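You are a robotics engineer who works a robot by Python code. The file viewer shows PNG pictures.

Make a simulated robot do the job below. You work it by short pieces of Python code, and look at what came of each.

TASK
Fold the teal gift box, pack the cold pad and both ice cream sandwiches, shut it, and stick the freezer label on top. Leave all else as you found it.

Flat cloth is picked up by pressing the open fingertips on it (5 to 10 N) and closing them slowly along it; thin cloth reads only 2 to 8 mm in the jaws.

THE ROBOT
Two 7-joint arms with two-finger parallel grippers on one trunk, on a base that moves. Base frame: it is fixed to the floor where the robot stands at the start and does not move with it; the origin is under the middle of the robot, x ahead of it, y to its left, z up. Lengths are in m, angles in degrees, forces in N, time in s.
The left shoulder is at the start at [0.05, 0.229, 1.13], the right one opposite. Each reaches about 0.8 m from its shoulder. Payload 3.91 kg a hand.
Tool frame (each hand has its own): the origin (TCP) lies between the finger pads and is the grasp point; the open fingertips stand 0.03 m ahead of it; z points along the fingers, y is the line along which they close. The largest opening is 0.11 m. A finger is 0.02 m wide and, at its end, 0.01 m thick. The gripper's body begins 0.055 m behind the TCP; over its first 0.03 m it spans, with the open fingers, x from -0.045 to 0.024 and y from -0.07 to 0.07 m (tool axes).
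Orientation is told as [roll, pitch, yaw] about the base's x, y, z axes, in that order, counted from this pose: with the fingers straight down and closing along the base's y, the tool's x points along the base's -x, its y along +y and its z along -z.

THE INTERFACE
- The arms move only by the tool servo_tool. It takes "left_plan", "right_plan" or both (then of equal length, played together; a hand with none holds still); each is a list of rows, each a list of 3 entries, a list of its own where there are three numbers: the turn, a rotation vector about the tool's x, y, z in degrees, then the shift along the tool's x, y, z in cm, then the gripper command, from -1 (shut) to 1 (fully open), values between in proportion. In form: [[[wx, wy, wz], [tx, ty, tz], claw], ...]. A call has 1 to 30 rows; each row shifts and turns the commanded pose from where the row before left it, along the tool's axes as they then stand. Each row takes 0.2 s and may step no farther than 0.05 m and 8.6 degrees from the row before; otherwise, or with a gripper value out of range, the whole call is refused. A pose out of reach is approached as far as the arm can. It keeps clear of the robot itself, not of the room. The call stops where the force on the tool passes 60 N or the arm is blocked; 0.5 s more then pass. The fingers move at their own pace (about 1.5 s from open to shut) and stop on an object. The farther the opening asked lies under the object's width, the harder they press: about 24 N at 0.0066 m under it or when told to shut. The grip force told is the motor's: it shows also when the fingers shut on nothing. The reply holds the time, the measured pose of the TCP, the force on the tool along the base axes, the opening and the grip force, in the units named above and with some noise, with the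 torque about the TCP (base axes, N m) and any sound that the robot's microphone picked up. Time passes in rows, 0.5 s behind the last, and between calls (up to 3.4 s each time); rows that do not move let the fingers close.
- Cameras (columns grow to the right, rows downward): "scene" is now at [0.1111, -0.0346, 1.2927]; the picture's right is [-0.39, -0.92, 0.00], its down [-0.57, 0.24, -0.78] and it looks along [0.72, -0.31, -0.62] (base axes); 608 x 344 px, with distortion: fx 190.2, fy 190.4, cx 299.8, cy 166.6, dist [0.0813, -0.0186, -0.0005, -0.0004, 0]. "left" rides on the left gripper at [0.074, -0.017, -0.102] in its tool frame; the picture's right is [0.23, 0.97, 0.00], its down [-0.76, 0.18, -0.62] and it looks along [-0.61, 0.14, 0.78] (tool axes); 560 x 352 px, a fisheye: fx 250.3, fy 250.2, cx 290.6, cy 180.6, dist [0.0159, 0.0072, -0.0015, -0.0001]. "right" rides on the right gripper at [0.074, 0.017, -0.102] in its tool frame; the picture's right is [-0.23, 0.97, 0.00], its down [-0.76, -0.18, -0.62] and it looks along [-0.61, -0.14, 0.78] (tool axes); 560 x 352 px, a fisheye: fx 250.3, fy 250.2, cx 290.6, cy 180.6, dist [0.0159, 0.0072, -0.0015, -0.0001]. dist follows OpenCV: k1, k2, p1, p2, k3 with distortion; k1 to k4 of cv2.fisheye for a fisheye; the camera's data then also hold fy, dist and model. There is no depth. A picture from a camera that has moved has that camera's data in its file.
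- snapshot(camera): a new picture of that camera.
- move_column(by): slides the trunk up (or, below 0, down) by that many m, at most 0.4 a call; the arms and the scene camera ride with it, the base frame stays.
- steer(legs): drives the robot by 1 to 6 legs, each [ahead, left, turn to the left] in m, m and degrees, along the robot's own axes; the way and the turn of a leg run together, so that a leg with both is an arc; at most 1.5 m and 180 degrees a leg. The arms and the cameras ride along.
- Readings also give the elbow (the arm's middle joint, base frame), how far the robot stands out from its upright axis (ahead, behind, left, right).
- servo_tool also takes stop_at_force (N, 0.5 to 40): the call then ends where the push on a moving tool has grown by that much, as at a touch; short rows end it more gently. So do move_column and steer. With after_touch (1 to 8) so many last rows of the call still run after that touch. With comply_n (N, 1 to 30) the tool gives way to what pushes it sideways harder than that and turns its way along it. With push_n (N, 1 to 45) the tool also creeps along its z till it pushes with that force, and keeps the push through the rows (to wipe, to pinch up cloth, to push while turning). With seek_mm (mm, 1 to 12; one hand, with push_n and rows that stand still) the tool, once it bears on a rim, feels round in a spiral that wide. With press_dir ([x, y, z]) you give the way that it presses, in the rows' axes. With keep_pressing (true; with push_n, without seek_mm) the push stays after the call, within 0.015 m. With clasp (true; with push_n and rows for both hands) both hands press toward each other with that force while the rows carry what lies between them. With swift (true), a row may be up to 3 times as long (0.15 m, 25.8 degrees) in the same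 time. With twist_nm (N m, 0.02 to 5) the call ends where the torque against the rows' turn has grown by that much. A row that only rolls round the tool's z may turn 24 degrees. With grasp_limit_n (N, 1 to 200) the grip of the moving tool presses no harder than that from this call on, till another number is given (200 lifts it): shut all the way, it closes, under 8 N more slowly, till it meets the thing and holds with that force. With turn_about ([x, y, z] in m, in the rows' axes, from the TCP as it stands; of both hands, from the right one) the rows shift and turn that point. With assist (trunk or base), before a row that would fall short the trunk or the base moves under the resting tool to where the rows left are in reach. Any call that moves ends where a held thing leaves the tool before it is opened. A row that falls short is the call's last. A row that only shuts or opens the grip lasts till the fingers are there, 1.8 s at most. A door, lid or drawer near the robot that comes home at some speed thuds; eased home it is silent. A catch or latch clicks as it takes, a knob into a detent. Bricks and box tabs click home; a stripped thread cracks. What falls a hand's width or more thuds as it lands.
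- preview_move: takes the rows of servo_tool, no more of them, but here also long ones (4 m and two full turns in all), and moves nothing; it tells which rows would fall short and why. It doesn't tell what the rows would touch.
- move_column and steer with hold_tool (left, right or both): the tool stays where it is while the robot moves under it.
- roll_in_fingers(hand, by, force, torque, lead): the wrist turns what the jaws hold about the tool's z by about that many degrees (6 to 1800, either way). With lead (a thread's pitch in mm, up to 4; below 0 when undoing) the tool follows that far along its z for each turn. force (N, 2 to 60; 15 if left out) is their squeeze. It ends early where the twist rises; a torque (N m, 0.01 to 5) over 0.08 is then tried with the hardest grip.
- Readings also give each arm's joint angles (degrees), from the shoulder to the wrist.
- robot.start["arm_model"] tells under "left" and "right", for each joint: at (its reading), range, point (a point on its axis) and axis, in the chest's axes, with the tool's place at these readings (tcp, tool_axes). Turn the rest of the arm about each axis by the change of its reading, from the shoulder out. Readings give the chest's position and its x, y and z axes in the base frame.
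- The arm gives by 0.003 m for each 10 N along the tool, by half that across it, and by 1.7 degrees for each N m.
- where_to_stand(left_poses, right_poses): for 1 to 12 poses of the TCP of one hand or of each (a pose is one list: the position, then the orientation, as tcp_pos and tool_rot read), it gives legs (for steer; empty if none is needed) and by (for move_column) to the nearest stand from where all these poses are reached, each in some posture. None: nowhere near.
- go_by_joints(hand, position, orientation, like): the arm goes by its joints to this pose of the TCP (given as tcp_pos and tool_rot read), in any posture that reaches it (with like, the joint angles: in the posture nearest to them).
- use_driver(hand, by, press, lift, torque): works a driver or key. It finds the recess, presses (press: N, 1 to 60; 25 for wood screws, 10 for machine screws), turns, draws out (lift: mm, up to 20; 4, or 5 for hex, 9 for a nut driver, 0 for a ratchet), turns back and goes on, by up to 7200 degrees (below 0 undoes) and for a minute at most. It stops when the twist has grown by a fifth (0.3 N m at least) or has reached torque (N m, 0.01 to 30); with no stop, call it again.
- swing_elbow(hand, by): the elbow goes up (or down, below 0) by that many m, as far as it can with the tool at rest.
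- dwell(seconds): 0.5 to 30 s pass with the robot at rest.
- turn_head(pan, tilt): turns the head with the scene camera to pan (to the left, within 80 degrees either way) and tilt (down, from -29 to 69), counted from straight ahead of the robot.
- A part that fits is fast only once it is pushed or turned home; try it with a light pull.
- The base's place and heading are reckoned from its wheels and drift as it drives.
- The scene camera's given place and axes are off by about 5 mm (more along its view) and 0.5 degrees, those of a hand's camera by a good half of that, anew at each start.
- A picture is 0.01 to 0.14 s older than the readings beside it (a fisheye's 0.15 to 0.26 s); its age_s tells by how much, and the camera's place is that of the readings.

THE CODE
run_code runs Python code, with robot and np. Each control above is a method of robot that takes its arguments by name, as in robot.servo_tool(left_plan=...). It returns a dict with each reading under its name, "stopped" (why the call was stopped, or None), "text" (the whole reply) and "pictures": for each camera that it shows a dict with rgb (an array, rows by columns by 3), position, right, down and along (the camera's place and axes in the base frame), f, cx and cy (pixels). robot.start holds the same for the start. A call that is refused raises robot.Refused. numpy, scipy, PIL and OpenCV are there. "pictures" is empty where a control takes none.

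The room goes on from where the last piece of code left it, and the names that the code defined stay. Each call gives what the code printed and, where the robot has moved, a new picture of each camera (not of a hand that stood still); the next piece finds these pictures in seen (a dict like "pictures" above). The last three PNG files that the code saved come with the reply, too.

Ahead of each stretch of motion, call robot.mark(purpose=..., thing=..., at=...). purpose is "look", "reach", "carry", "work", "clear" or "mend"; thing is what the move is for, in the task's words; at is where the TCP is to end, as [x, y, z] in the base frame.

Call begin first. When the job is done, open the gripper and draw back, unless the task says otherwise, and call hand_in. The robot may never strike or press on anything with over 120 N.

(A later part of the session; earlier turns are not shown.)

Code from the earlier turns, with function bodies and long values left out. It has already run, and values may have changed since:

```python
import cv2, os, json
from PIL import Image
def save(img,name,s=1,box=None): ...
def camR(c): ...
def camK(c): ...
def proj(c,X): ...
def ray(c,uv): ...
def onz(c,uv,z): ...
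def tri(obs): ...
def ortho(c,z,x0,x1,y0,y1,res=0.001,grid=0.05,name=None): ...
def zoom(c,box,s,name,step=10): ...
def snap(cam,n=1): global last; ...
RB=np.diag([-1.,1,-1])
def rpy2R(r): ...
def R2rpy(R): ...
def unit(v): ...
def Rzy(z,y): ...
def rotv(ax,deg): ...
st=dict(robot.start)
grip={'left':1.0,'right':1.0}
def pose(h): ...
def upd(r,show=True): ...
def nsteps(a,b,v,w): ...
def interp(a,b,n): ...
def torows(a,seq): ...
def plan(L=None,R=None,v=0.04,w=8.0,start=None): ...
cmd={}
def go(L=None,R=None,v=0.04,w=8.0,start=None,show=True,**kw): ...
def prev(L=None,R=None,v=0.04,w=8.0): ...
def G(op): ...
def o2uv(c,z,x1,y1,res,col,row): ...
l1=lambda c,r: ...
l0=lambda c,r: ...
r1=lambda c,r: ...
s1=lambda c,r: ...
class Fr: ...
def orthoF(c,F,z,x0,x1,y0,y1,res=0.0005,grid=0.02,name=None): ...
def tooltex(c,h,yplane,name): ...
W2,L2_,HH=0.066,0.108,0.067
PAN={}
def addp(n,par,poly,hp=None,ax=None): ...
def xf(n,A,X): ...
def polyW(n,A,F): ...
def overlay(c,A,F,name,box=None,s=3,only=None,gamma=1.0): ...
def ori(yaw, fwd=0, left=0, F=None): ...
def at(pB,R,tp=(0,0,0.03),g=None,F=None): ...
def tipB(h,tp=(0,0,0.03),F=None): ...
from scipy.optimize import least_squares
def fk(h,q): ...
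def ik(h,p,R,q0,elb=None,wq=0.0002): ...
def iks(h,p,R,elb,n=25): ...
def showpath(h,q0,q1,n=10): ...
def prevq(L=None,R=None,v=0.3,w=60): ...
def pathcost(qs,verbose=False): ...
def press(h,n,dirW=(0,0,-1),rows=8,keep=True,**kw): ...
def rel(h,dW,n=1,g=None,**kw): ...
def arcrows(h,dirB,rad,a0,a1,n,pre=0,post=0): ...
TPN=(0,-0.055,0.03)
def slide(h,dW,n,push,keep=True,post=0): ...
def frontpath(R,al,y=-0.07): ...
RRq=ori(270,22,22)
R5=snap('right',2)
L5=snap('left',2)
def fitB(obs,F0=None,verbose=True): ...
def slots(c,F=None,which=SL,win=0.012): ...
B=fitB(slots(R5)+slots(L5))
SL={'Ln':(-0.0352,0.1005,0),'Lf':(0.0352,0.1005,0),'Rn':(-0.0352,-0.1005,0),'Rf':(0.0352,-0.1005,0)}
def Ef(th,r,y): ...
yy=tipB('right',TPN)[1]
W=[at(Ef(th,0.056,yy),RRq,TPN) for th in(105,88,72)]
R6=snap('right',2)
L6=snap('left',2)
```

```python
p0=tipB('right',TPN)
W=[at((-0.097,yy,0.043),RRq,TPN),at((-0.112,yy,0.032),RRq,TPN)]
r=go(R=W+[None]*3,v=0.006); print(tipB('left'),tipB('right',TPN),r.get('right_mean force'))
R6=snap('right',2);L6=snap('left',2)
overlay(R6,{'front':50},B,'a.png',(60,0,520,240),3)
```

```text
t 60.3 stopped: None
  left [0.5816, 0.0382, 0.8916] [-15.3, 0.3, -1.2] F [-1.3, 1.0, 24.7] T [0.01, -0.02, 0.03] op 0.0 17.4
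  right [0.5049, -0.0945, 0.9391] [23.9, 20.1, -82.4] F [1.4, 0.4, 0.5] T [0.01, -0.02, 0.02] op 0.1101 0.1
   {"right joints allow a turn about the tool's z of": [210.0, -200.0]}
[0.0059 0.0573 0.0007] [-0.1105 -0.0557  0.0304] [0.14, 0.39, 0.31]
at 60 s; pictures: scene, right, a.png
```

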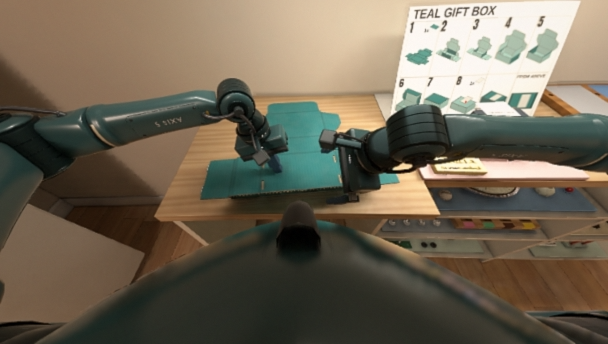

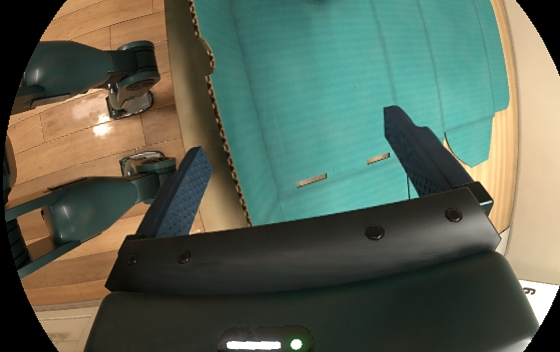

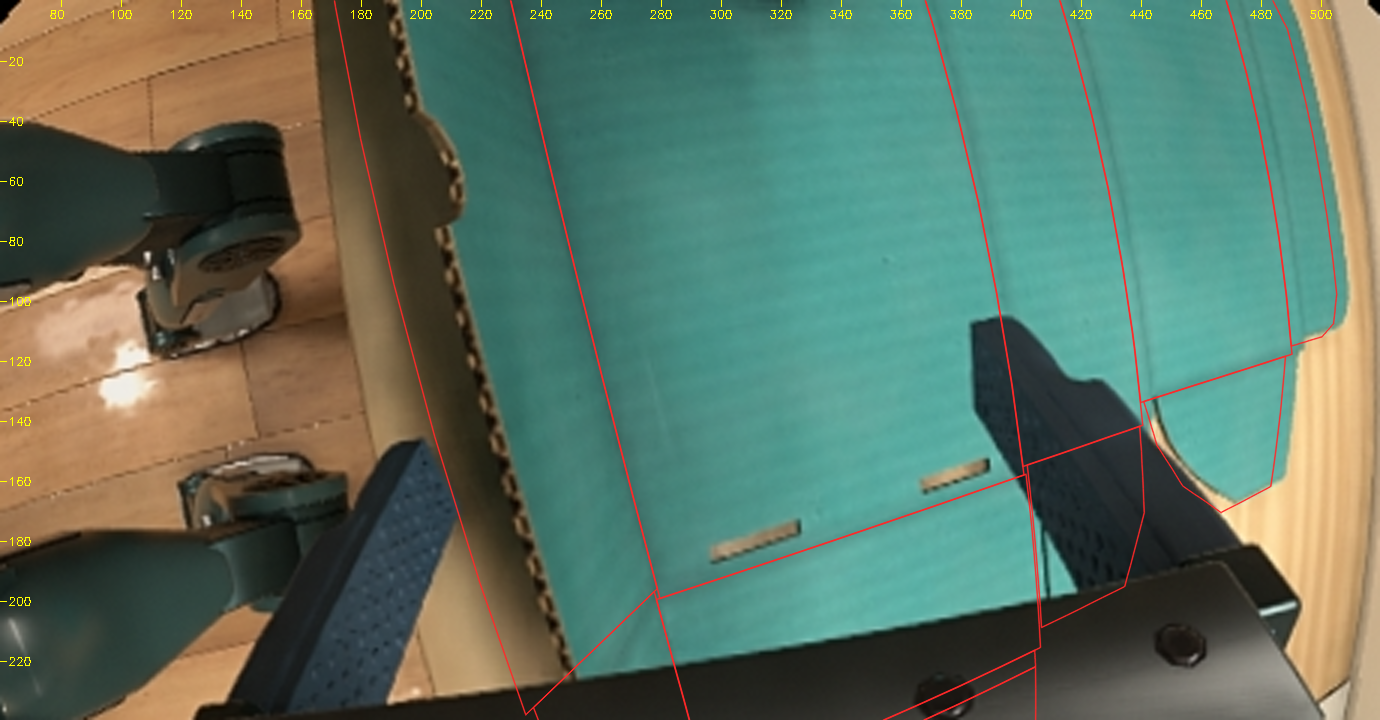

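```python
def fitang(obs,names,A0,F=None):
    # obs: (cam, uv, panel, P0, P1): pixel lies on the flat-frame segment P0-P1 (or is the point P0)
    F=F or B
    def f(x):
        A=dict(A0); A.update(dict(zip(names,x))); e=[]
        for o in obs:
            c,uv,n,P0=o[:4]; P1=o[4] if len(o)>4 else None
            if P1 is None: e+=list(proj(c,F.o+xf(n,A,[P0])@F.R.T)[0]-uv)
            else:
                X=F.o+xf(n,A,[P0,P1])@F.R.T; nn=unit(np.cross(X[0]-c['position'],X[1]-c['position'])); e.append(c['f']*ray(c,uv)[0]@nn)
        return e
    s=least_squares(f,[A0.get(n,0) for n in names]); print(dict(zip(names,s.x.round(1))),'res',s.fun.round(1)); return dict(zip(names,s.x))
B=fitB(slots(R6)+slots(L6))
top=((-.133,-.1,-0.0012),(-.133,.1,-0.0012))
fitang([(R6,(217,122),'front',*top),(R6,(238,197),'front',*top),(R6,(195,20),'front',*top)],['front'],{'front':60})
zoom(R6,(170,0,330,230),4,'a.png',10)
```

```text
Rn [-0.0352 -0.1004  0.    ]; Rf [ 0.0366 -0.1001  0.    ]; 
Ln [-0.0354  0.1003  0.    ]; Lf [0.0337 0.1003 0.    ]; 
B [ 0.5752 -0.027   0.862 ] 0.39 res mm [-0.6  0.3  0.8  0.1  0.6  0.  -0.7 -0.5]
{'front': np.float64(61.9)} res [-0.4 -1.7  2.2]
at 60 s; pictures: a.png
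```

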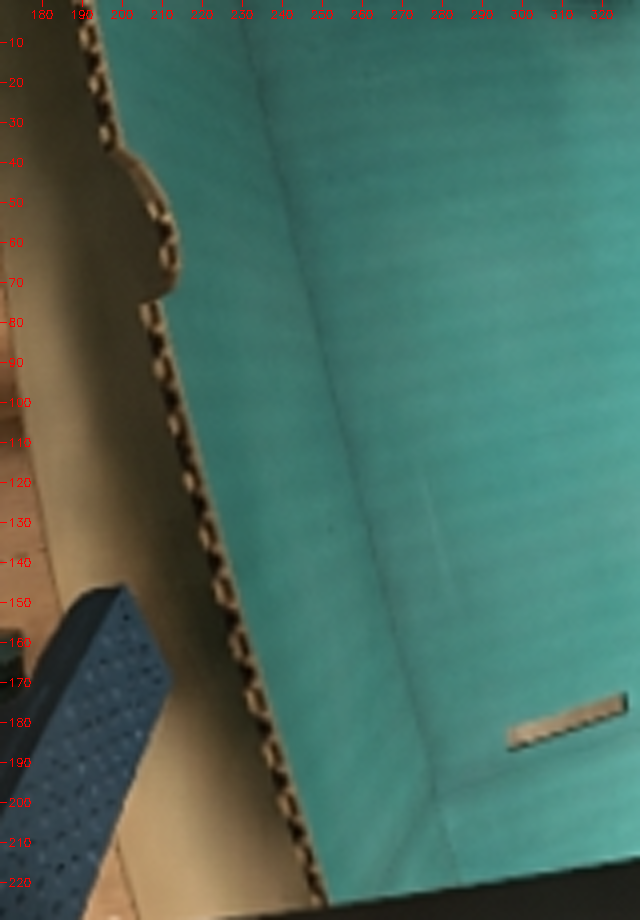

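```python
TH=0.0025
def fverts(op,side):
    # corner points of one finger's end in the tool frame (side = -1 or +1 along tool y)
    return np.array([[x,side*(op/2+y),z] for x in(-.0095,.0095) for y,z in((0,.03),(.006,.03),(.0095,.024))])
def onpanel(n,A,flatpt,R,V,tp,g=None,outer=True,gap=0.0,F=None):
    # tool pose whose finger points V just touch the panel's face, with tool point tp over flatpt
    F=F or B; z=-TH if outer else 0
    X=F.o+xf(n,A,[(flatpt[0],flatpt[1],z),(flatpt[0],flatpt[1],z+(-1 if outer else 1))])@F.R.T
    nn=X[1]-X[0]; p=X[0]-R@np.array(tp,float); dmin=((p+V@R.T-X[0])@nn).min()
    return (p+nn*(gap-dmin),R,g)
Vn=fverts(0.11,-1)
WF=[onpanel('front',{'front':th},(-W2-0.055,-0.062),RRq,Vn,TPN) for th in(70,85,100,115,130,145,157,167)]
print([B.inv(w[0]+w[1]@np.array(TPN)) for w in WF])
robot.mark(purpose='work',thing='teal gift box, crease the front wall',at=WF[-1][0].round(3).tolist())
pl=tipB('left'); RLh=ori(0,0,-15)
r=go(L=[at(pl+[0.004,0,0.018],RLh),at((0.034,0.055,0.016),RLh)],v=0.015,show=False)
r=press('left',24,rows=7); print(tipB('left'))
r=go(R=[at((-0.104,-0.06,0.040),RRq,TPN)]+WF,v=0.008); print(tipB('right',TPN))
R6=snap('right',2);L6=snap('left',2)
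overlay(R6,{'front':167},B,'a.png',(60,0,520,240),3)
overlay(L6,{'front':167},B,'b.png',(20,0,540,240),3)
```

```text
[array([-0.0872, -0.062 ,  0.0508]), array([-0.0741, -0.062 ,  0.0545]), array([-0.0606, -0.062 ,  0.0549]), array([-0.0472, -0.062 ,  0.0519]), array([-0.0348, -0.062 ,  0.0457]), array([-0.0243, -0.062 ,  0.0363]), array([-0.0177, -0.062 ,  0.027 ]), array([-0.014 , -0.062 ,  0.0191])]
t 63.1 stopped: None
  left [0.6072, 0.0364, 0.8932] [-14.6, 0.2, 0.2] F [-3.9, 4.2, 22.0] T [0.09, 0.09, 0.01] op 0.0 17.5
  right [0.5044, -0.0963, 0.938] [23.9, 20.1, -82.5] F [-0.4, 0.8, -0.8] T [-0.01, 0.03, 0.01] op 0.1101 0.0
   {"left joints allow a turn about the tool's z of": [60.0, -280.0]}
[0.0323 0.0556 0.0022]
t 67.4 stopped: None
  left [0.6073, 0.0363, 0.8931] [-14.6, -0.2, 0.2] F [-1.3, 3.0, 24.5] T [0.09, 0.04, 0.05] op 0.0 17.2
  right [0.5968, -0.0998, 0.9369] [20.8, 20.6, -82.6] F [-11.0, -5.0, 19.2] T [-0.15, 1.34, 0.18] op 0.1101 0.1
   {"right joints allow a turn about the tool's z of": [240.0, -150.0]}
[-0.0214 -0.0613  0.0304]
at 68 s; pictures: scene, right, left, a.png, b.png
```

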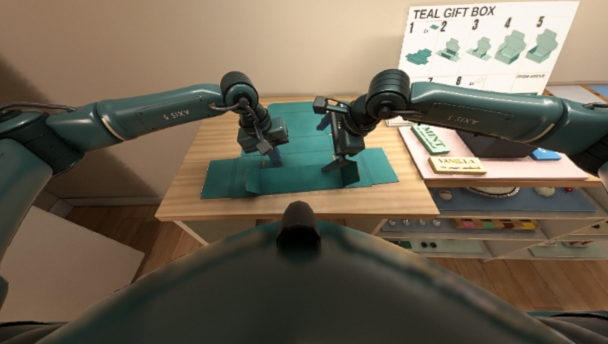

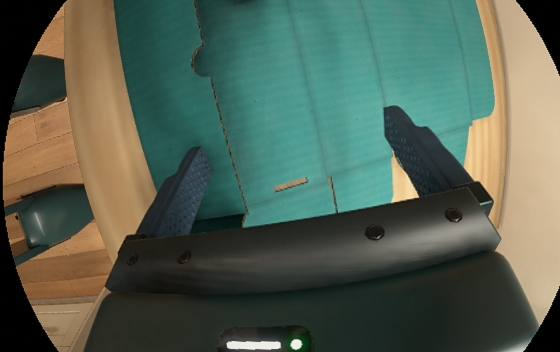

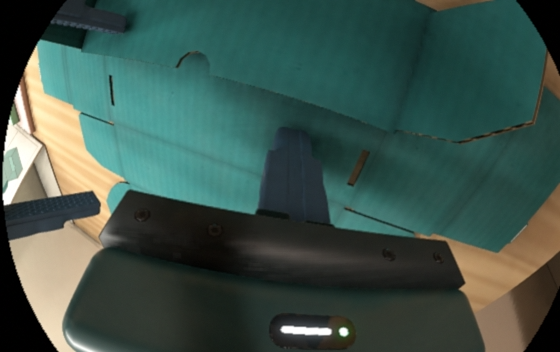

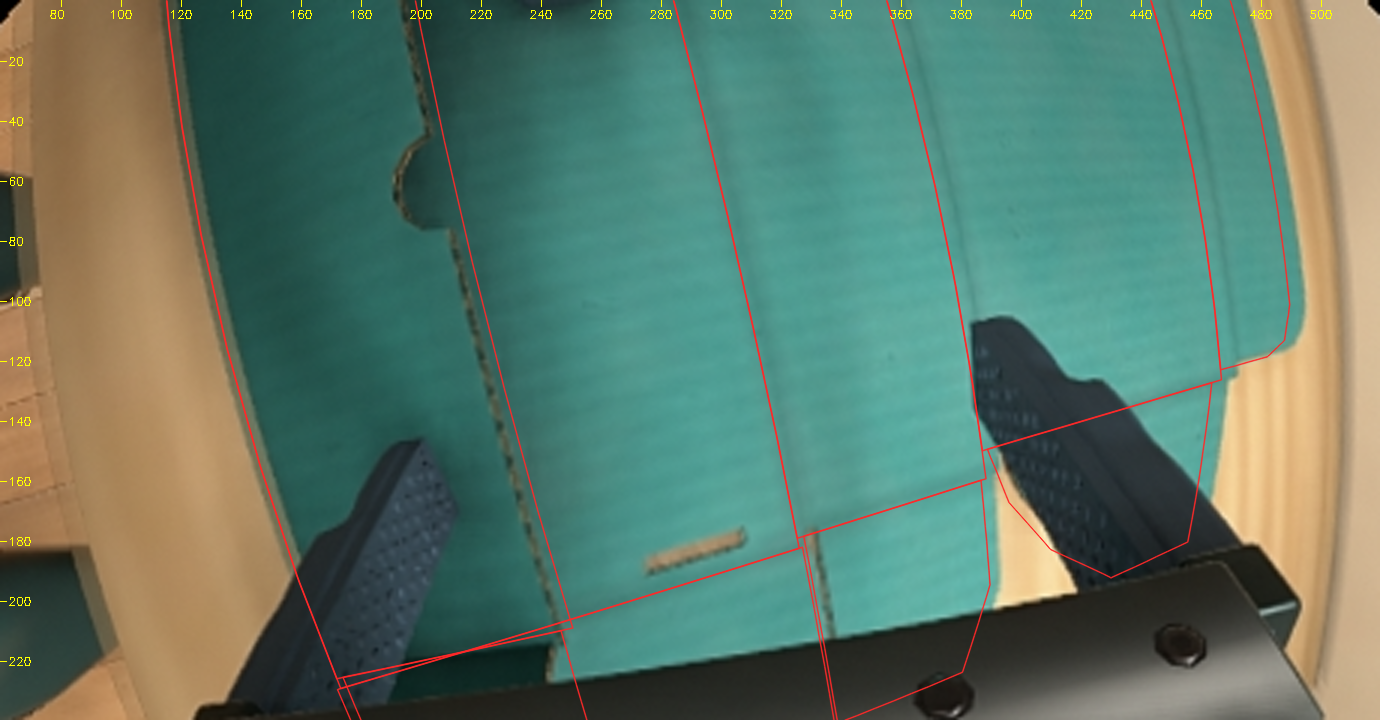

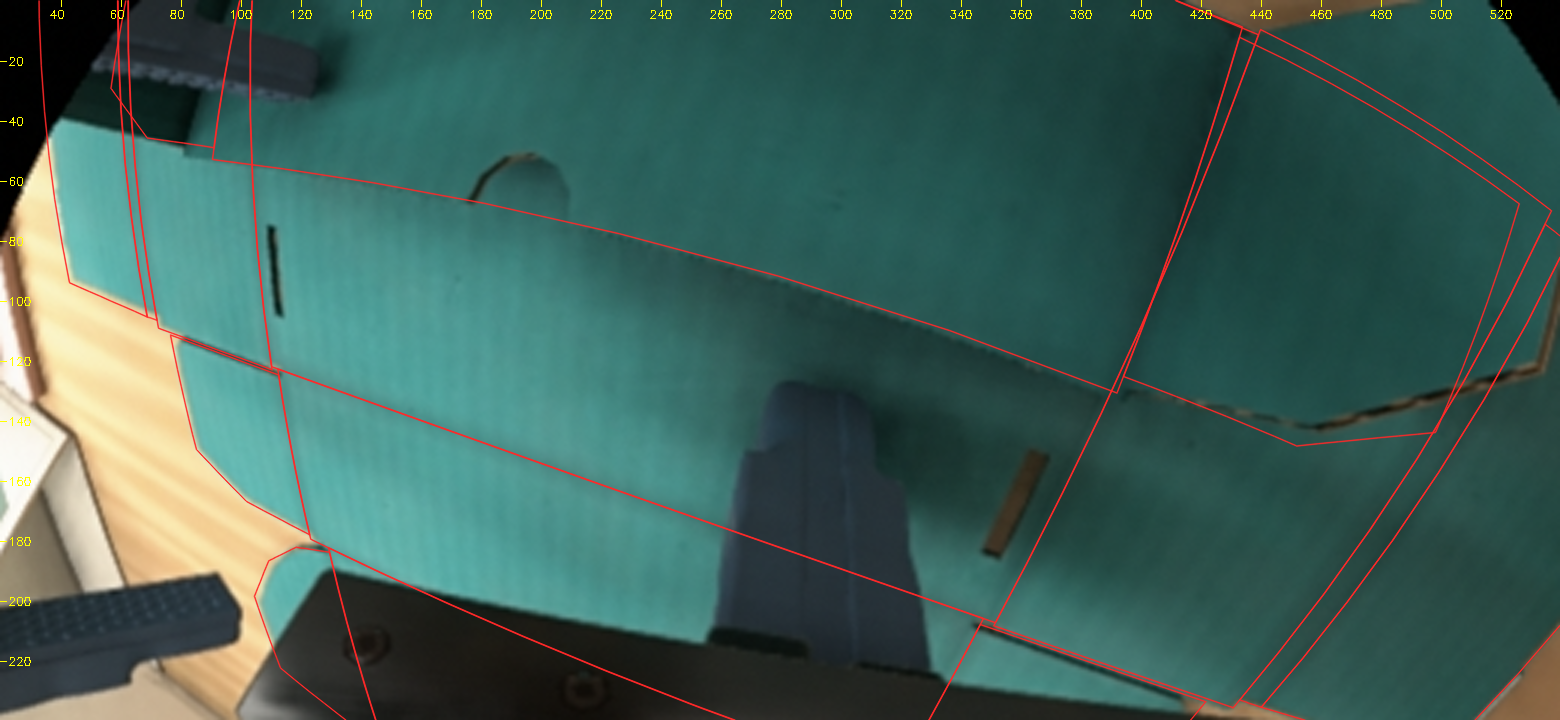

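```python
WB=[onpanel('front',{'front':th},(-W2-0.055,-0.062),RRq,Vn,TPN) for th in(135,115,95,75,62)]
r=go(R=WB,v=0.012,start={'right':cmd['right']}); print(tipB('right',TPN))
R6=snap('right',2);L6=snap('left',2);S6=snap('scene',3)
B=fitB(slots(R6)+slots(L6))
overlay(R6,{'front':80},B,'a.png',(60,0,520,240),3)
overlay(L6,{'front':80},B,'b.png',(20,0,540,240),3)
overlay(S6,{'front':80},B,'c.png',(180,80,420,230),6)
```

```text
t 70.8 stopped: None
  left [0.6076, 0.0363, 0.8931] [-14.6, 0.1, 0.2] F [-3.7, 3.6, 26.6] T [0.13, 0.13, -0.02] op 0.0 16.9
  right [0.5207, -0.1005, 0.9574] [23.3, 20.3, -82.4] F [0.1, 0.1, 0.3] T [0.02, -0.03, -0.02] op 0.1101 0.0
   {"right joints allow a turn about the tool's z of": [210.0, -170.0]}
[-0.0955 -0.061   0.0492]
Rn [-0.0371 -0.1018  0.    ]; Rf [ 0.035  -0.1019  0.    ]; 
Ln [-0.034   0.1015  0.    ]; Lf [0.0358 0.101  0.    ]; 
B [ 0.5752 -0.0273  0.862 ] -0.13 res mm [-0.9 -1.3  0.8 -0.8  0.4  1.  -0.2  1.2]
at 71 s; pictures: scene, right, a.png, b.png, c.png
```

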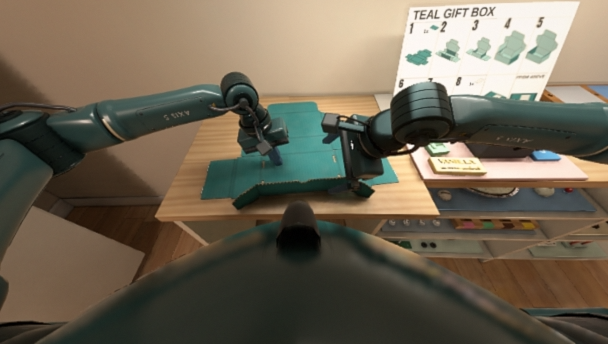

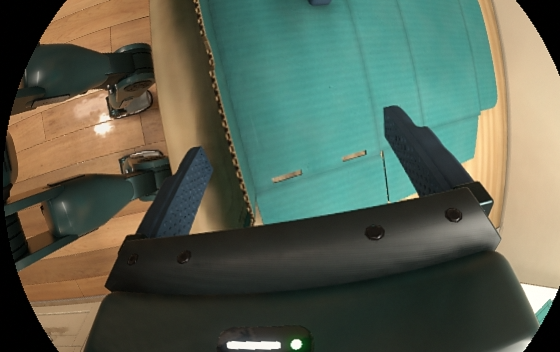

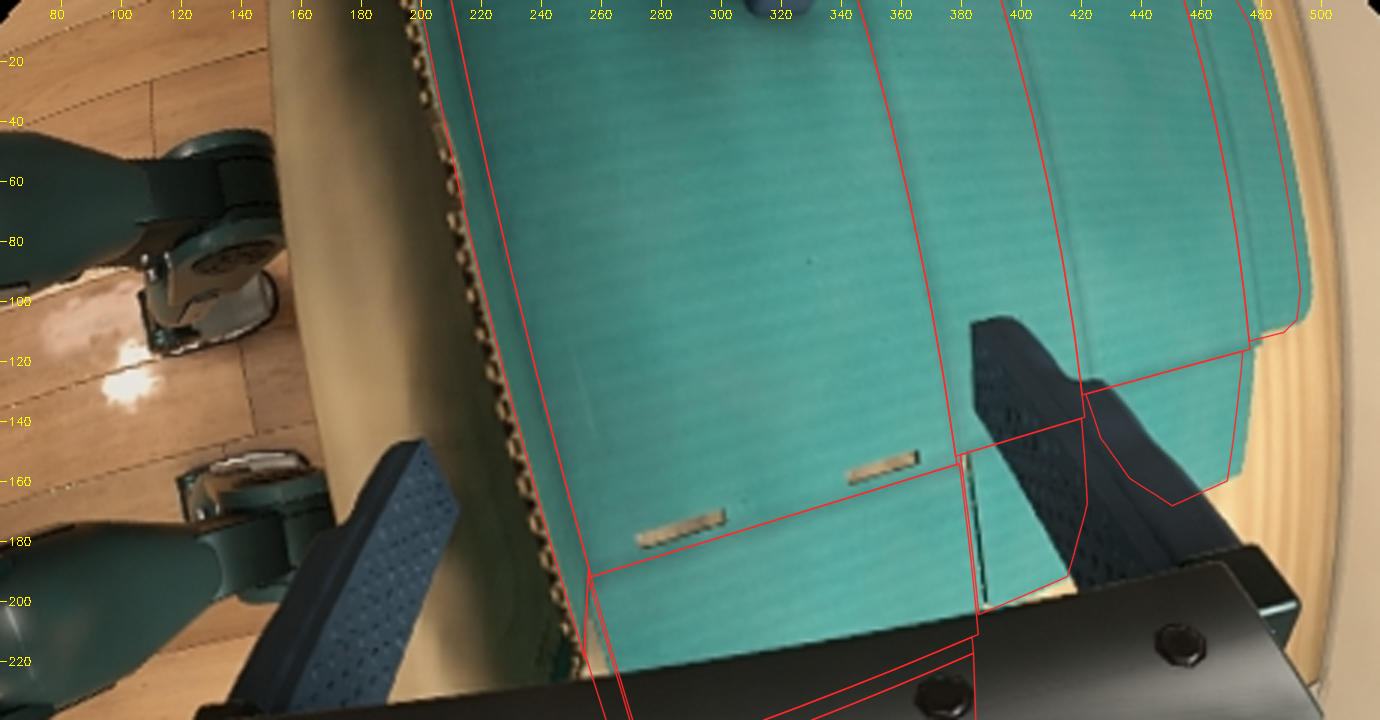

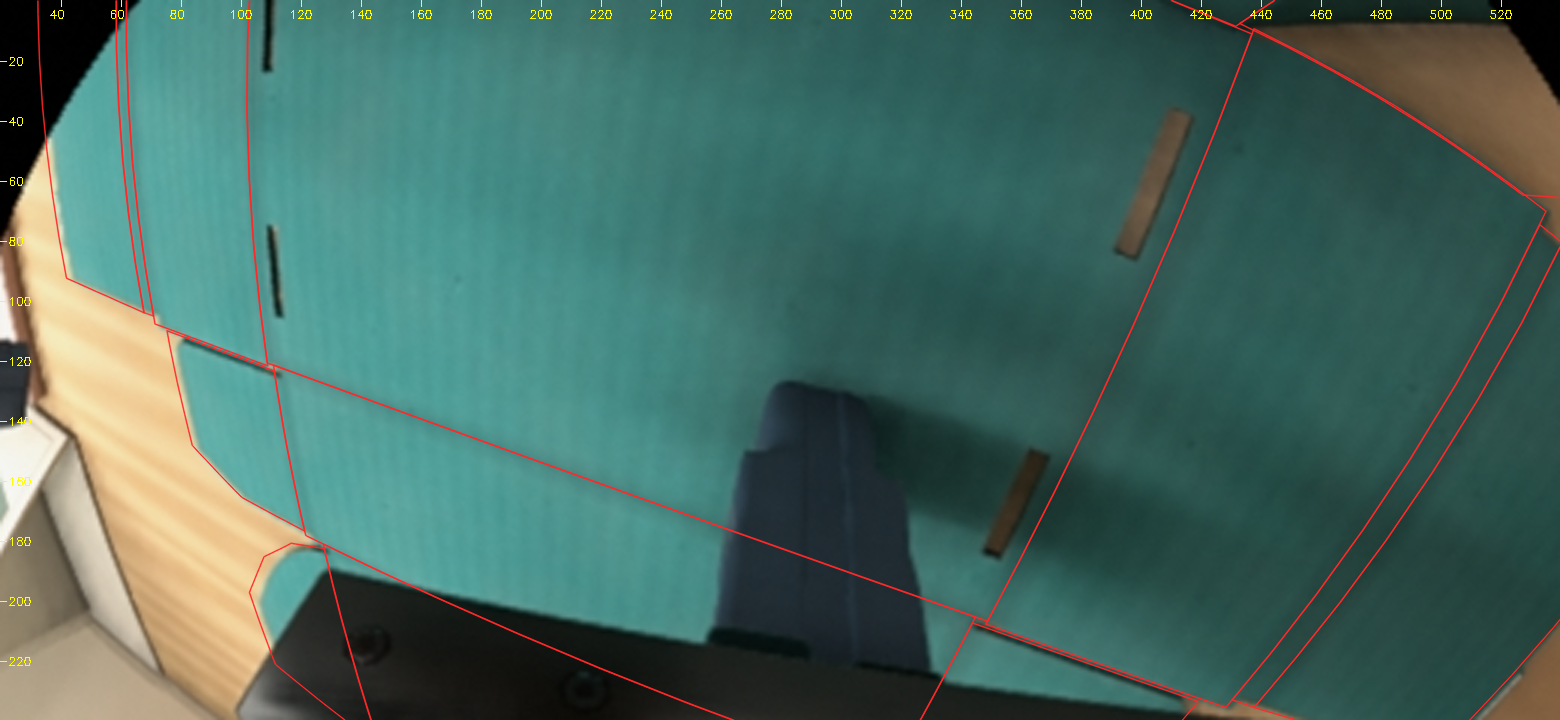

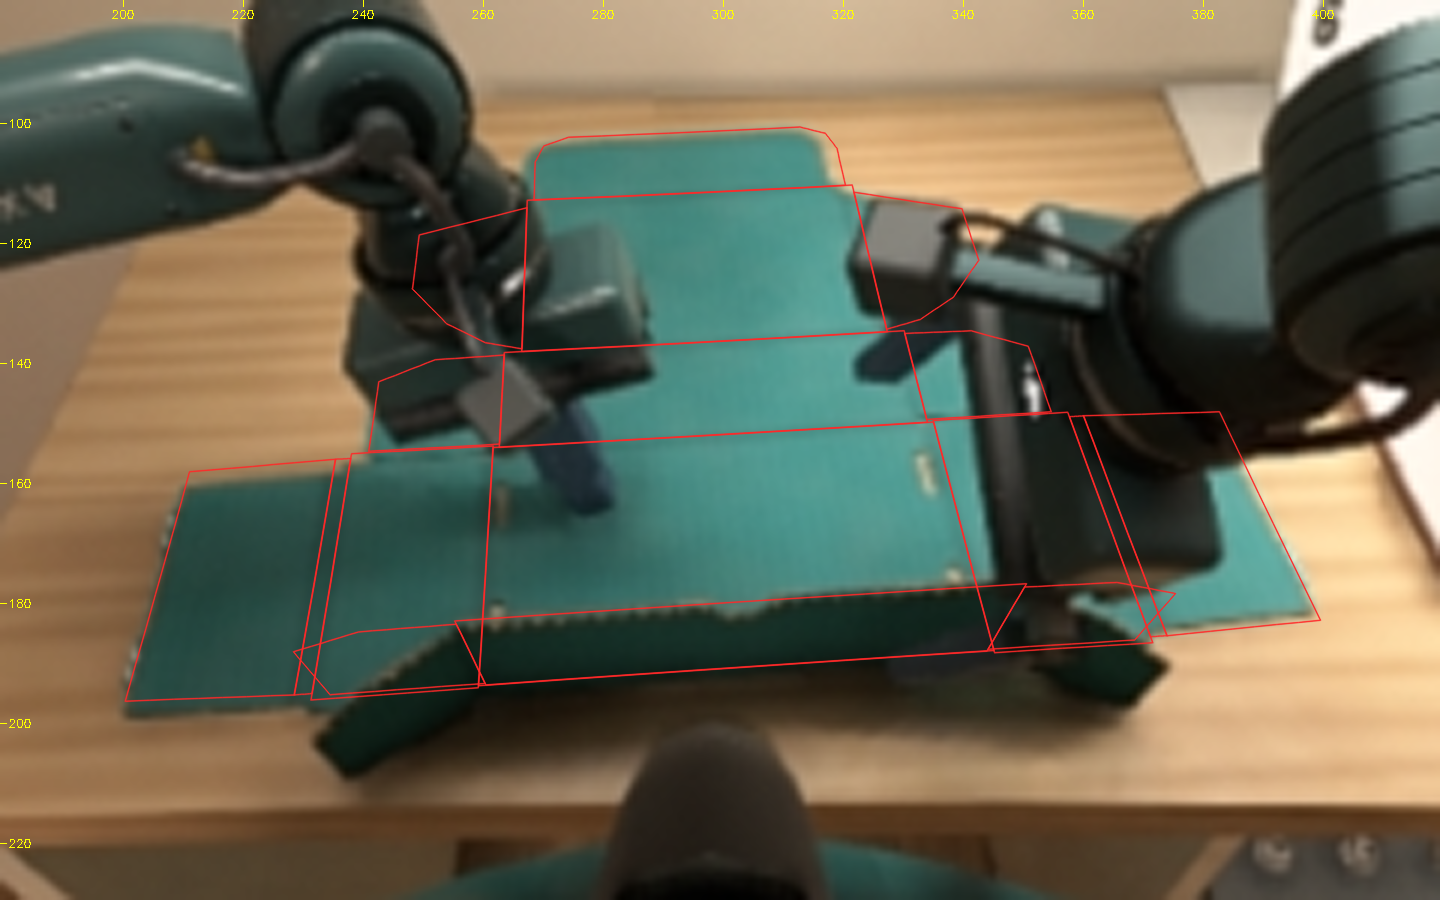

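```python
def boxpts(x0,x1,y0,y1,z0,z1,d=0.005):
    xs,ys,zs=[np.linspace(a,b,max(2,int(abs(b-a)/d)+1)) for a,b in((x0,x1),(y0,y1),(z0,z1))]
    X,Y,Z=np.meshgrid(xs,ys,zs,indexing='ij'); m=np.zeros(X.shape,bool)
    m[0]=m[-1]=True; m[:,0]=m[:,-1]=True; m[:,:,0]=m[:,:,-1]=True
    return np.stack([X[m],Y[m],Z[m]],1)
_hc={}
def handparts(h,op):
    key=(h,round(op,3))
    if key in _hc: return _hc[key]
    s=1 if h=='right' else -1; D={}
    for sd,nm in((-1,'f-'),(1,'f+')):
        f=np.vstack([boxpts(-.0095,.0095,0,.0065,.024,.03,.004),boxpts(-.010,.010,0,.0100,-.002,.024,.004),boxpts(-.012,.012,0,.016,-.04,-.004,.004),boxpts(-.014,.014,0,.016,-.055,-.04)])
        f[:,1]=sd*(f[:,1]+op/2); D[nm]=f
    D['body']=np.vstack([boxpts(-.024,.024,-.062,.062,-.115,-.055),boxpts(-.045,-.024,-.028,.028,-.108,-.068)])
    a=np.linspace(0,2*np.pi,40,endpoint=False)
    fl=np.vstack([np.c_[.043*np.cos(a),.043*np.sin(a),np.full(40,z)] for z in np.arange(-.165,-.114,.006)])
    u=np.random.default_rng(1).normal(size=(700,3)); u/=np.linalg.norm(u,axis=1)[:,None]
    D['wrist']=np.vstack([fl,u*0.055+[0,0,-.19]])
    Rc=np.array([[-.23*s,.97,0],[-.76,-.18*s,-.62],[-.61,-.14*s,.78]])
    D['cam']=np.vstack([boxpts(-.014,.014,-.014,.014,-.03,.002)@Rc+[.074,.017*s,-.102],np.linspace([.085,.02*s,-.125],[.04,.01*s,-.14],10)])
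    _hc[key]=D; return D
def segd(P,a,b):
    t=np.clip((P-a)@(b-a)/((b-a)@(b-a)),0,1); return np.linalg.norm(P-a-t[:,None]*(b-a),axis=1)
def paneldist(X,n,A,F):
    fr=F.o+xf(n,A,[(0,0,-TH/2),(1,0,-TH/2),(0,1,-TH/2),(0,0,1-TH/2)])@F.R.T
    Lc=(X-fr[0])@(fr[1:]-fr[0]).T; poly=PAN[n][1][:,:2]; P2=Lc[:,:2]
    dd=np.min([segd(P2,poly[i],poly[(i+1)%len(poly)]) for i in range(len(poly))],0)
    cr=np.array([(poly[(i+1)%len(poly)][0]-poly[i][0])*(P2[:,1]-poly[i][1])-(poly[(i+1)%len(poly)][1]-poly[i][1])*(P2[:,0]-poly[i][0]) for i in range(len(poly))])
    dd[(cr>=0).all(0)|(cr<=0).all(0)]=0
    return np.hypot(dd,Lc[:,2])-TH/2
def clear(h,ps,op,A,F=None,lim=0.012,skip=(),other=None):
    F=F or B; out=[]
    for nm,Pt in handparts(h,op).items():
        X=ps[0]+Pt@ps[1].T
        for n in PAN:
            if (nm,n) in skip or n in skip: continue
            d=paneldist(X,n,A,F).min()
            if d<lim: out.append('%s/%s %.0f'%(nm,n,d*1000))
        d=X[:,2].min()-0.8595
        if d<lim: out.append('%s/desk %.0f'%(nm,d*1000))
    if other is not None:
        from scipy.spatial import cKDTree
        X=ps[0]+np.vstack(list(handparts(h,op).values()))@ps[1].T
        Y=other[0][0]+np.vstack(list(handparts('left' if h=='right' else 'right',other[1]).values()))@other[0][1].T
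        d=cKDTree(Y).query(X)[0].min()
        if d<0.04: out.append('hands %.0f'%(d*1000))
    return out
def drawhand(c,h,name,box,s):
    a=np.ascontiguousarray(cv2.resize(c['rgb'][box[1]:box[3],box[0]:box[2]],None,fx=s,fy=s,interpolation=cv2.INTER_CUBIC))
    for hh in h:
        p,R=pose(hh)
        for Pt in handparts(hh,st[hh+'_opening']).values():
            uv=(proj(c,p+Pt@R.T)-box[:2]+.5)*s-.5
            cv2.polylines(a,[cv2.convexHull(uv.astype(np.int32))],True,(255,255,0),1)
    Image.fromarray(a).save(name)
drawhand(S6,['left','right'],'a.png',(200,60,440,230),6)
top=((-.134,-.1,-0.0012),(-.134,.1,-0.0012))
A=fitang([(R6,(217,122),'front',*top),(R6,(238,197),'front',*top),(R6,(199,20),'front',*top)],['front'],{'front':80})
A.update(fitang([(S6,(232,203),'earfL',(-.116,.167,0)),(S6,(238,208.5),'earfL',(-.070,.167,0)),(S6,(374,190),'earfR',(-.116,-.167,0)),(S6,(367,197),'earfR',(-.070,-.167,0))],['earfL','earfR'],A))
```

```text
{'front': np.float64(77.0)} res [-1.5 -1.6  3.3]
{'earfL': np.float64(-32.5), 'earfR': np.float64(-26.6)} res [-0.5  0.6 -0.6  0.   2.1  1.1  1.9 -0.1]
at 71 s; pictures: a.png
```

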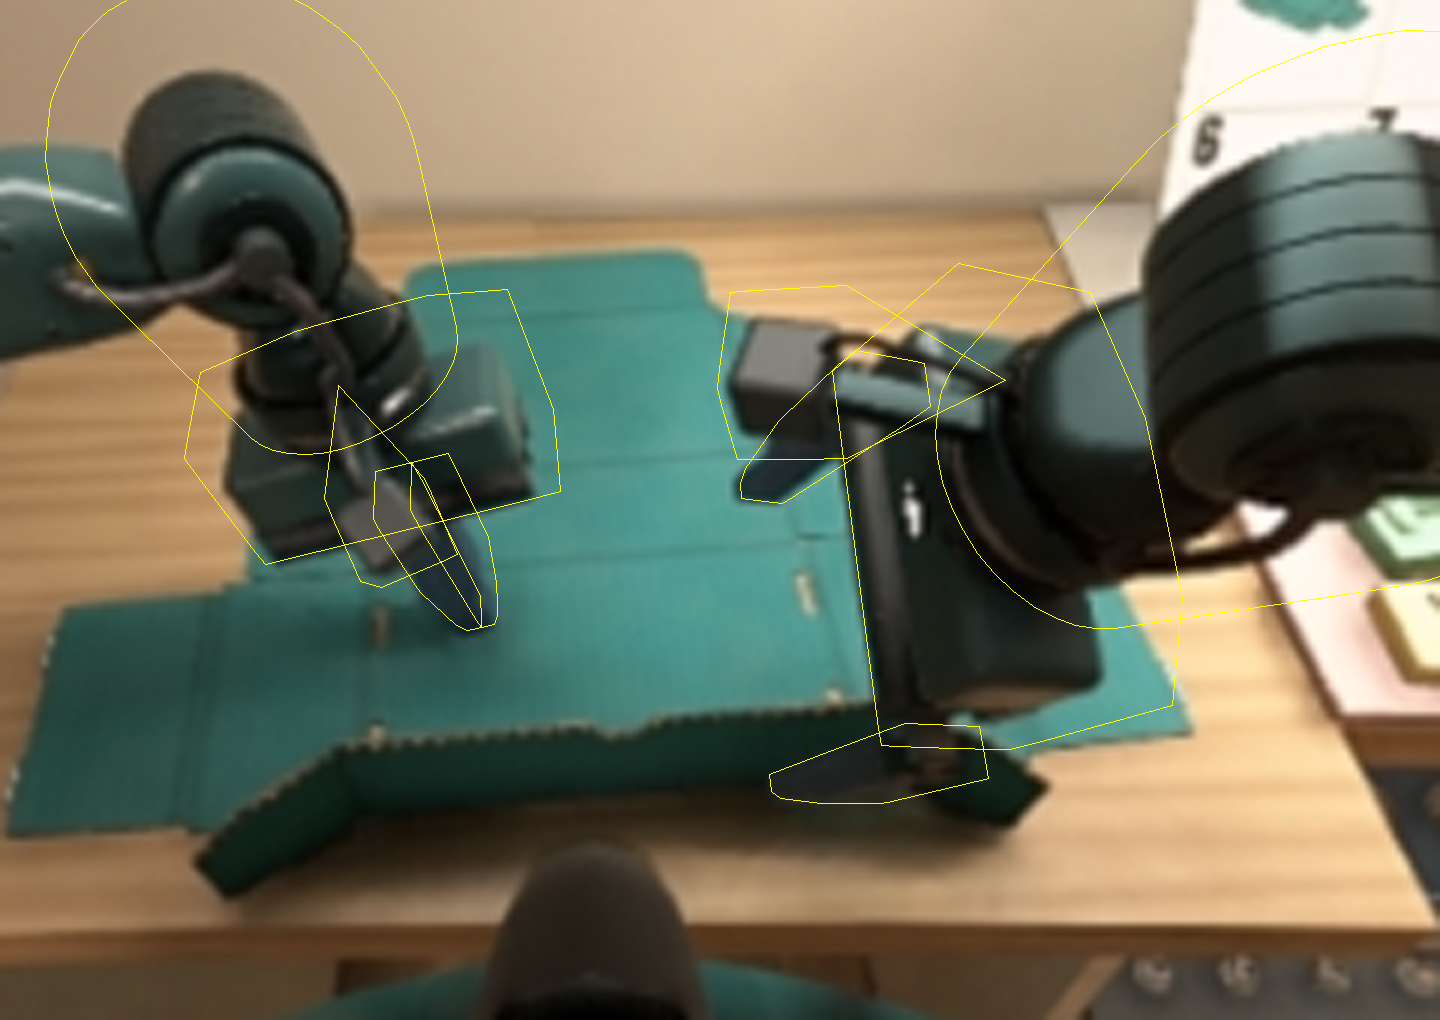

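```python
def handparts(h,op):
    key=(h,round(op,3),2)
    if key in _hc: return _hc[key]
    s=1 if h=='right' else -1; D={}
    for sd,nm in((-1,'f-'),(1,'f+')):
        f=np.vstack([boxpts(-.0095,.0095,0,.0065,.024,.03,.004),boxpts(-.010,.010,0,.0100,-.002,.024,.004),boxpts(-.012,.012,0,.015,-.04,-.004,.004),boxpts(-.014,.014,0,.015,-.055,-.04)])
        f[:,1]=sd*(f[:,1]+op/2); D[nm]=f
    D['body']=np.vstack([boxpts(-.023,.023,-.058,.058,-.110,-.055),boxpts(-.045,-.024,-.028,.028,-.108,-.068)])
    a=np.linspace(0,2*np.pi,40,endpoint=False)
    fl=np.vstack([np.c_[.040*np.cos(a),.040*np.sin(a),np.full(40,z)] for z in np.arange(-.165,-.109,.006)])
    u=np.random.default_rng(1).normal(size=(700,3)); u/=np.linalg.norm(u,axis=1)[:,None]
    D['wrist']=np.vstack([fl,u*0.048+[0,0,-.19]])
    Rc=np.array([[-.23*s,.97,0],[-.76,-.18*s,-.62],[-.61,-.14*s,.78]])
    D['cam']=np.vstack([boxpts(-.012,.012,-.012,.012,-.027,.002)@Rc+[.074,.017*s,-.102],np.linspace([.085,.02*s,-.125],[.04,.01*s,-.14],10)])
    _hc[key]=D; return D
A={'front':77.5,'earfL':-32,'earfR':-27}
RRg=ori(270,12.5,12)
gp=xf('front',A,[(-W2-0.036,-0.06,-TH/2)])[0]
Pg=at(gp,RRg)
RLs=ori(180,0,-75); TPL=(0,-0.055,0.03)
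print(B.R.T@RLs)
Ls0=at((0.183,0.20,0.012),RLs,TPL,g=1)
pl=tipB('left')
Lw=[at(pl+[0.0,0.003,0.03],ori(5,0,-17),g=-1),at((0.09,0.17,0.075),ori(90,0,-45),g=1),at((0.183,0.215,0.03),RLs,TPL,g=1)]
Rw=[at(gp+[0.012,0,0.012],ori(270,18,18),g=G(0.05)),(Pg[0],RRg,G(0.02)),None]
print(prevq(Lw,Rw,0.04,8.5))
print(clear('right',Pg,0.02,A))
def forkpose(th,op,out=0,inpl=0,s=0.117,y=0.092,F=None):
    F=F or B
    Rl=rotv([0,-1,0],th); R=F.R@Rl@rotv([0,0,1],-inpl)@rotv([1,0,0],-(90-out))@rotv([0,0,1],180)@RB
    return (F.p(xf('back',{'back':th},[(W2+s,y,-TH)])[0])-R@np.array([0,-op/2,0.03]),R,G(op))
for th,op,out,inpl in((15,.11,5,0),(30,.09,0,0),(50,.06,0,5),(75,.04,0,10),(95,.04,0,15),(120,.04,0,20),(138,.04,0,20)):
    ps=forkpose(th,op,out,inpl); A2=dict(A,back=th)
    print(th,B.inv(ps[0]),clear('left',ps,op,A2,skip=[('f-','lid'),('f-','dustL')]),ik('left',ps[0],ps[1],[70,40,-70,90,-120,70,60-th],1.06,1e-6)[:2])
```

```text
[[ 1.     -0.     -0.    ]
 [-0.     -0.2588 -0.9659]
 [ 0.      0.9659 -0.2588]]
every row is in reach
['f-/front 9', 'f+/front 9']
15 [0.1648 0.1171 0.0833] [] (array([ 72.9441,  39.8228, -93.7266,  62.6001,   0.2023,  60.2842, -34.0488]), np.float64(6.275775571431369e-10))
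30 [0.1461 0.122  0.0953] [] (array([ 72.2563,  42.7632, -93.9476,  67.1982,   5.0388,  61.5502, -52.4419]), np.float64(5.867753094909277e-10))
50 [0.1218 0.1219 0.1093] [] (array([ 70.5006,  46.7015, -86.8306,  74.8102,  -6.3348,  59.7905, -63.8757]), np.float64(4.4783613811830426e-10))
75 [0.0807 0.1215 0.1226] [] (array([ 66.5798,  54.2146, -78.4905,  90.3775, -19.9957,  51.9127, -76.7086]), np.float64(3.339198756971606e-10))
95 [0.0377 0.121  0.1228] ['body/dustL 11'] (array([ 61.0083,  61.4415, -72.334 , 105.8405, -32.9958,  42.1911, -84.4293]), np.float64(2.801950422536297e-10))
120 [-0.0128  0.1202  0.1015] ['body/dustL 7'] (array([ 50.6153,  69.4605, -68.8849, 122.4778, -46.8283,  25.4923, -99.3326]), np.float64(3.909996209220974e-10))
138 [-0.0403  0.1202  0.0721] ['body/dustL 7'] (array([  45.9155,   72.4165,  -75.7834,  127.0261,  -25.2299,   13.6332, -145.3346]), np.float64(1.1762492072255226e-09))
at 71 s; pictures: scene
```

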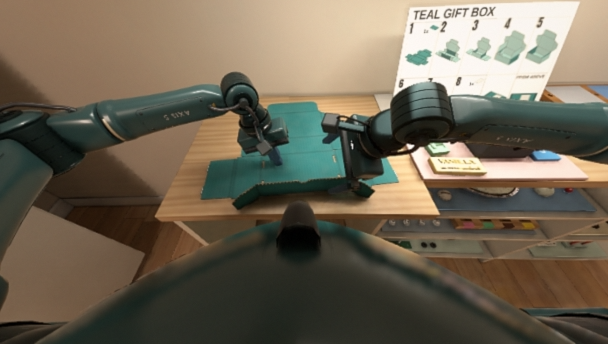

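```python
robot.mark(purpose='reach',thing='teal gift box, front wall and lid',at=Pg[0].round(3).tolist())
r=go(Lw,Rw,v=0.035,w=8.5)
print(tipB('left',TPL),tipB('right'),st['left_joint angles'])
R7=snap('right',2);L7=snap('left',2)
overlay(R7,A,B,'a.png',(60,0,520,240),3)
overlay(L7,A,B,'b.png',(20,0,540,240),3)
```

```text
t 76.5 stopped: None
  left [0.7585, 0.2044, 0.9396] [74.8, -0.7, 180.0] F [0.2, 0.0, -0.1] T [0.02, -0.01, 0.05] op 0.1098 0.1
  right [0.4943, -0.0936, 0.9232] [12.8, 11.8, -87.2] F [-0.3, 0.5, 0.9] T [-0.02, 0.02, 0.0] op 0.0199 0.2
   {"left joints allow a turn about the tool's z of": [170.0, -190.0], "right joints allow a turn about the tool's z of": [190.0, -170.0]}
[0.1821 0.2176 0.0167] [-0.0744 -0.0602  0.0326] [64.9, 42.6, -67.1, 48.9, -31.2, 80.1, -5.1]
at 77 s; pictures: scene, right, left, a.png, b.png
```

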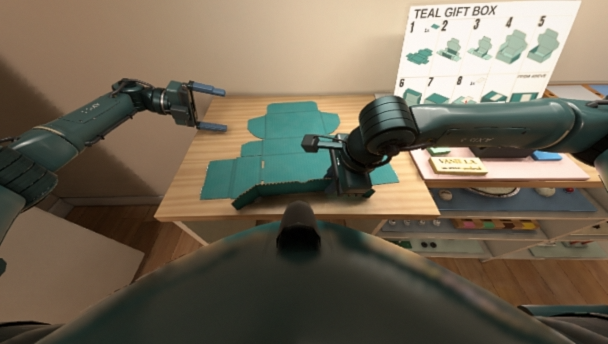

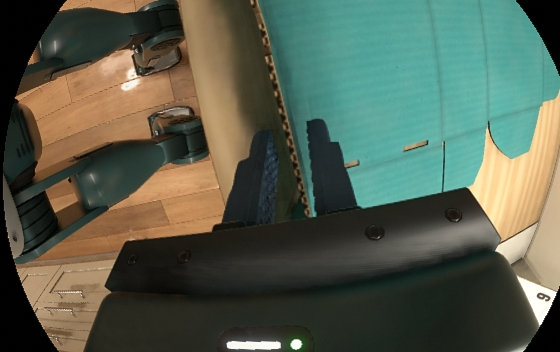

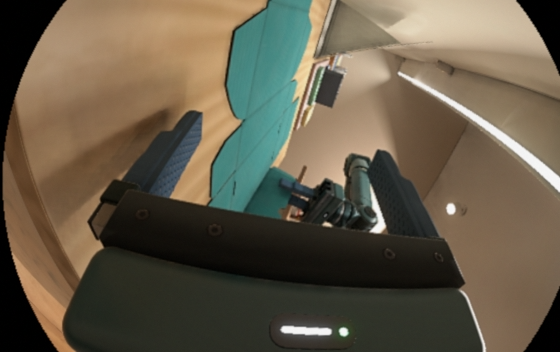

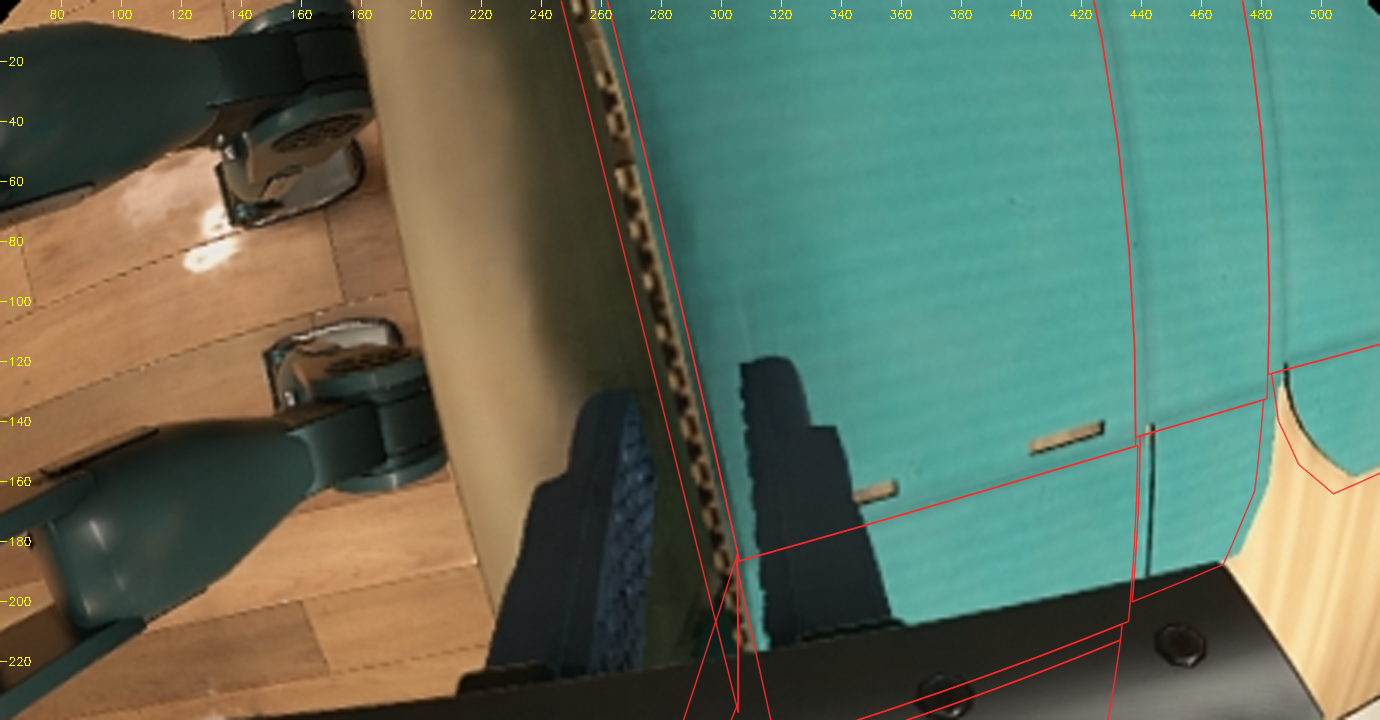

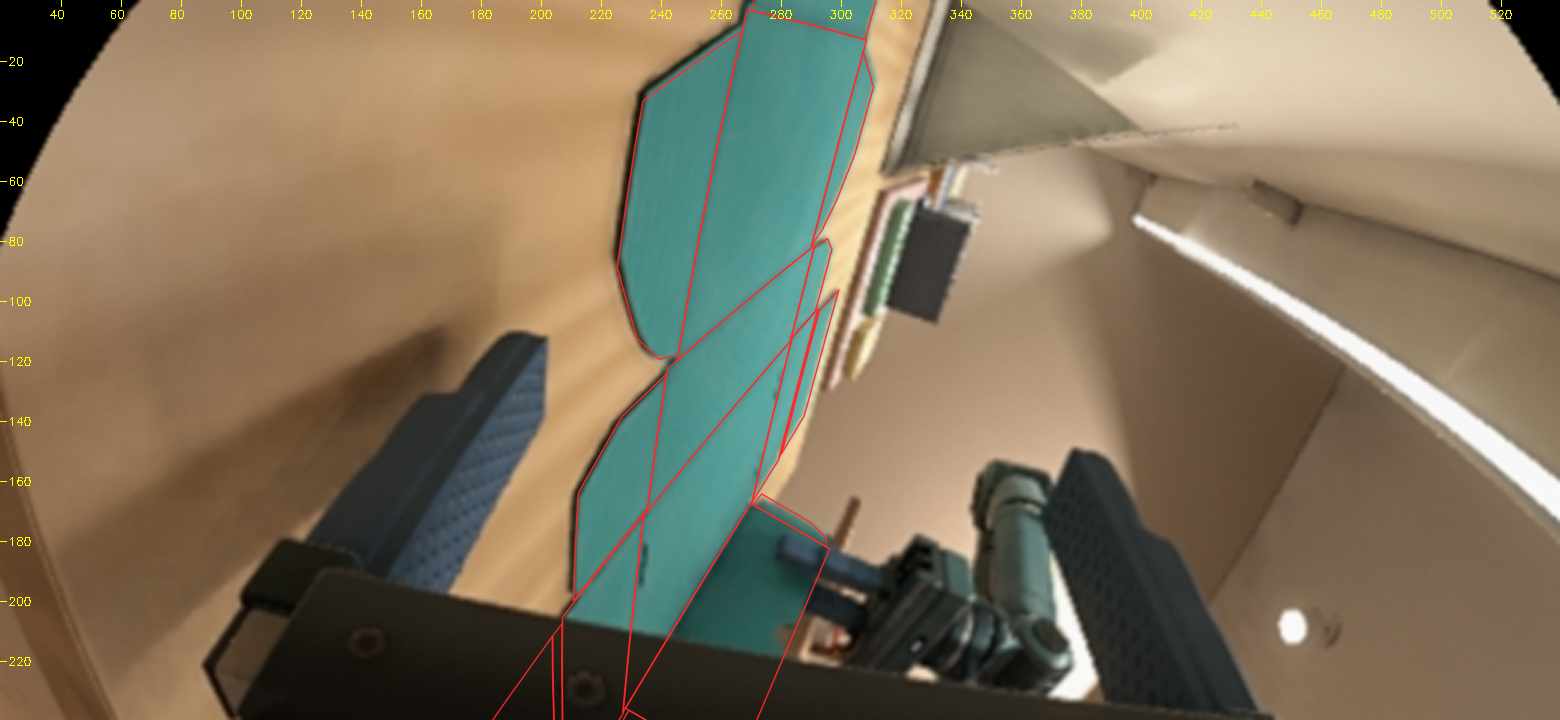

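```python
def setgrip(h,g,**kw):
    r=robot.servo_tool(**{h+'_plan':[[[0,0,0],[0,0,0],float(g)]]},**kw); grip[h]=float(g); return upd(r)
robot.mark(purpose='work',thing='teal gift box, lift its front to get under the lid',at=(Pg[0]+[0,0,0.08]).round(3).tolist())
r=setgrip('right',-1)
Pg0=pose('right')
r=rel('right',[0.0,0,0.08],6)
R7=snap('right',2);L7=snap('left',2)
save(L7['rgb'],'a.png',2.5)
```

```text
t 77.3 stopped: None
  left [0.7584, 0.2044, 0.9396] [74.8, -0.6, 180.0] F [-0.5, 0.1, 0.1] T [0.01, 0.0, 0.01] op 0.1098 0.1
  right [0.4953, -0.0923, 0.9244] [12.7, 11.8, -87.3] F [-0.6, 0.0, 2.1] T [-0.09, 0.04, 0.02] op 0.003 23.9
   {"right joints allow a turn about the tool's z of": [190.0, -170.0]}
t 78.9 stopped: None
  left [0.7584, 0.2044, 0.9396] [74.8, -0.6, 180.0] F [0.2, -0.2, 0.0] T [-0.01, -0.01, 0.0] op 0.1098 0.0
  right [0.4941, -0.0922, 1.0052] [12.8, 11.8, -87.3] F [-0.1, -0.1, -0.4] T [0.01, 0.02, 0.0] op 0.0029 24.0
   {"right joints allow a turn about the tool's z of": [170.0, -160.0]}
at 79 s; pictures: scene, right, a.png
```

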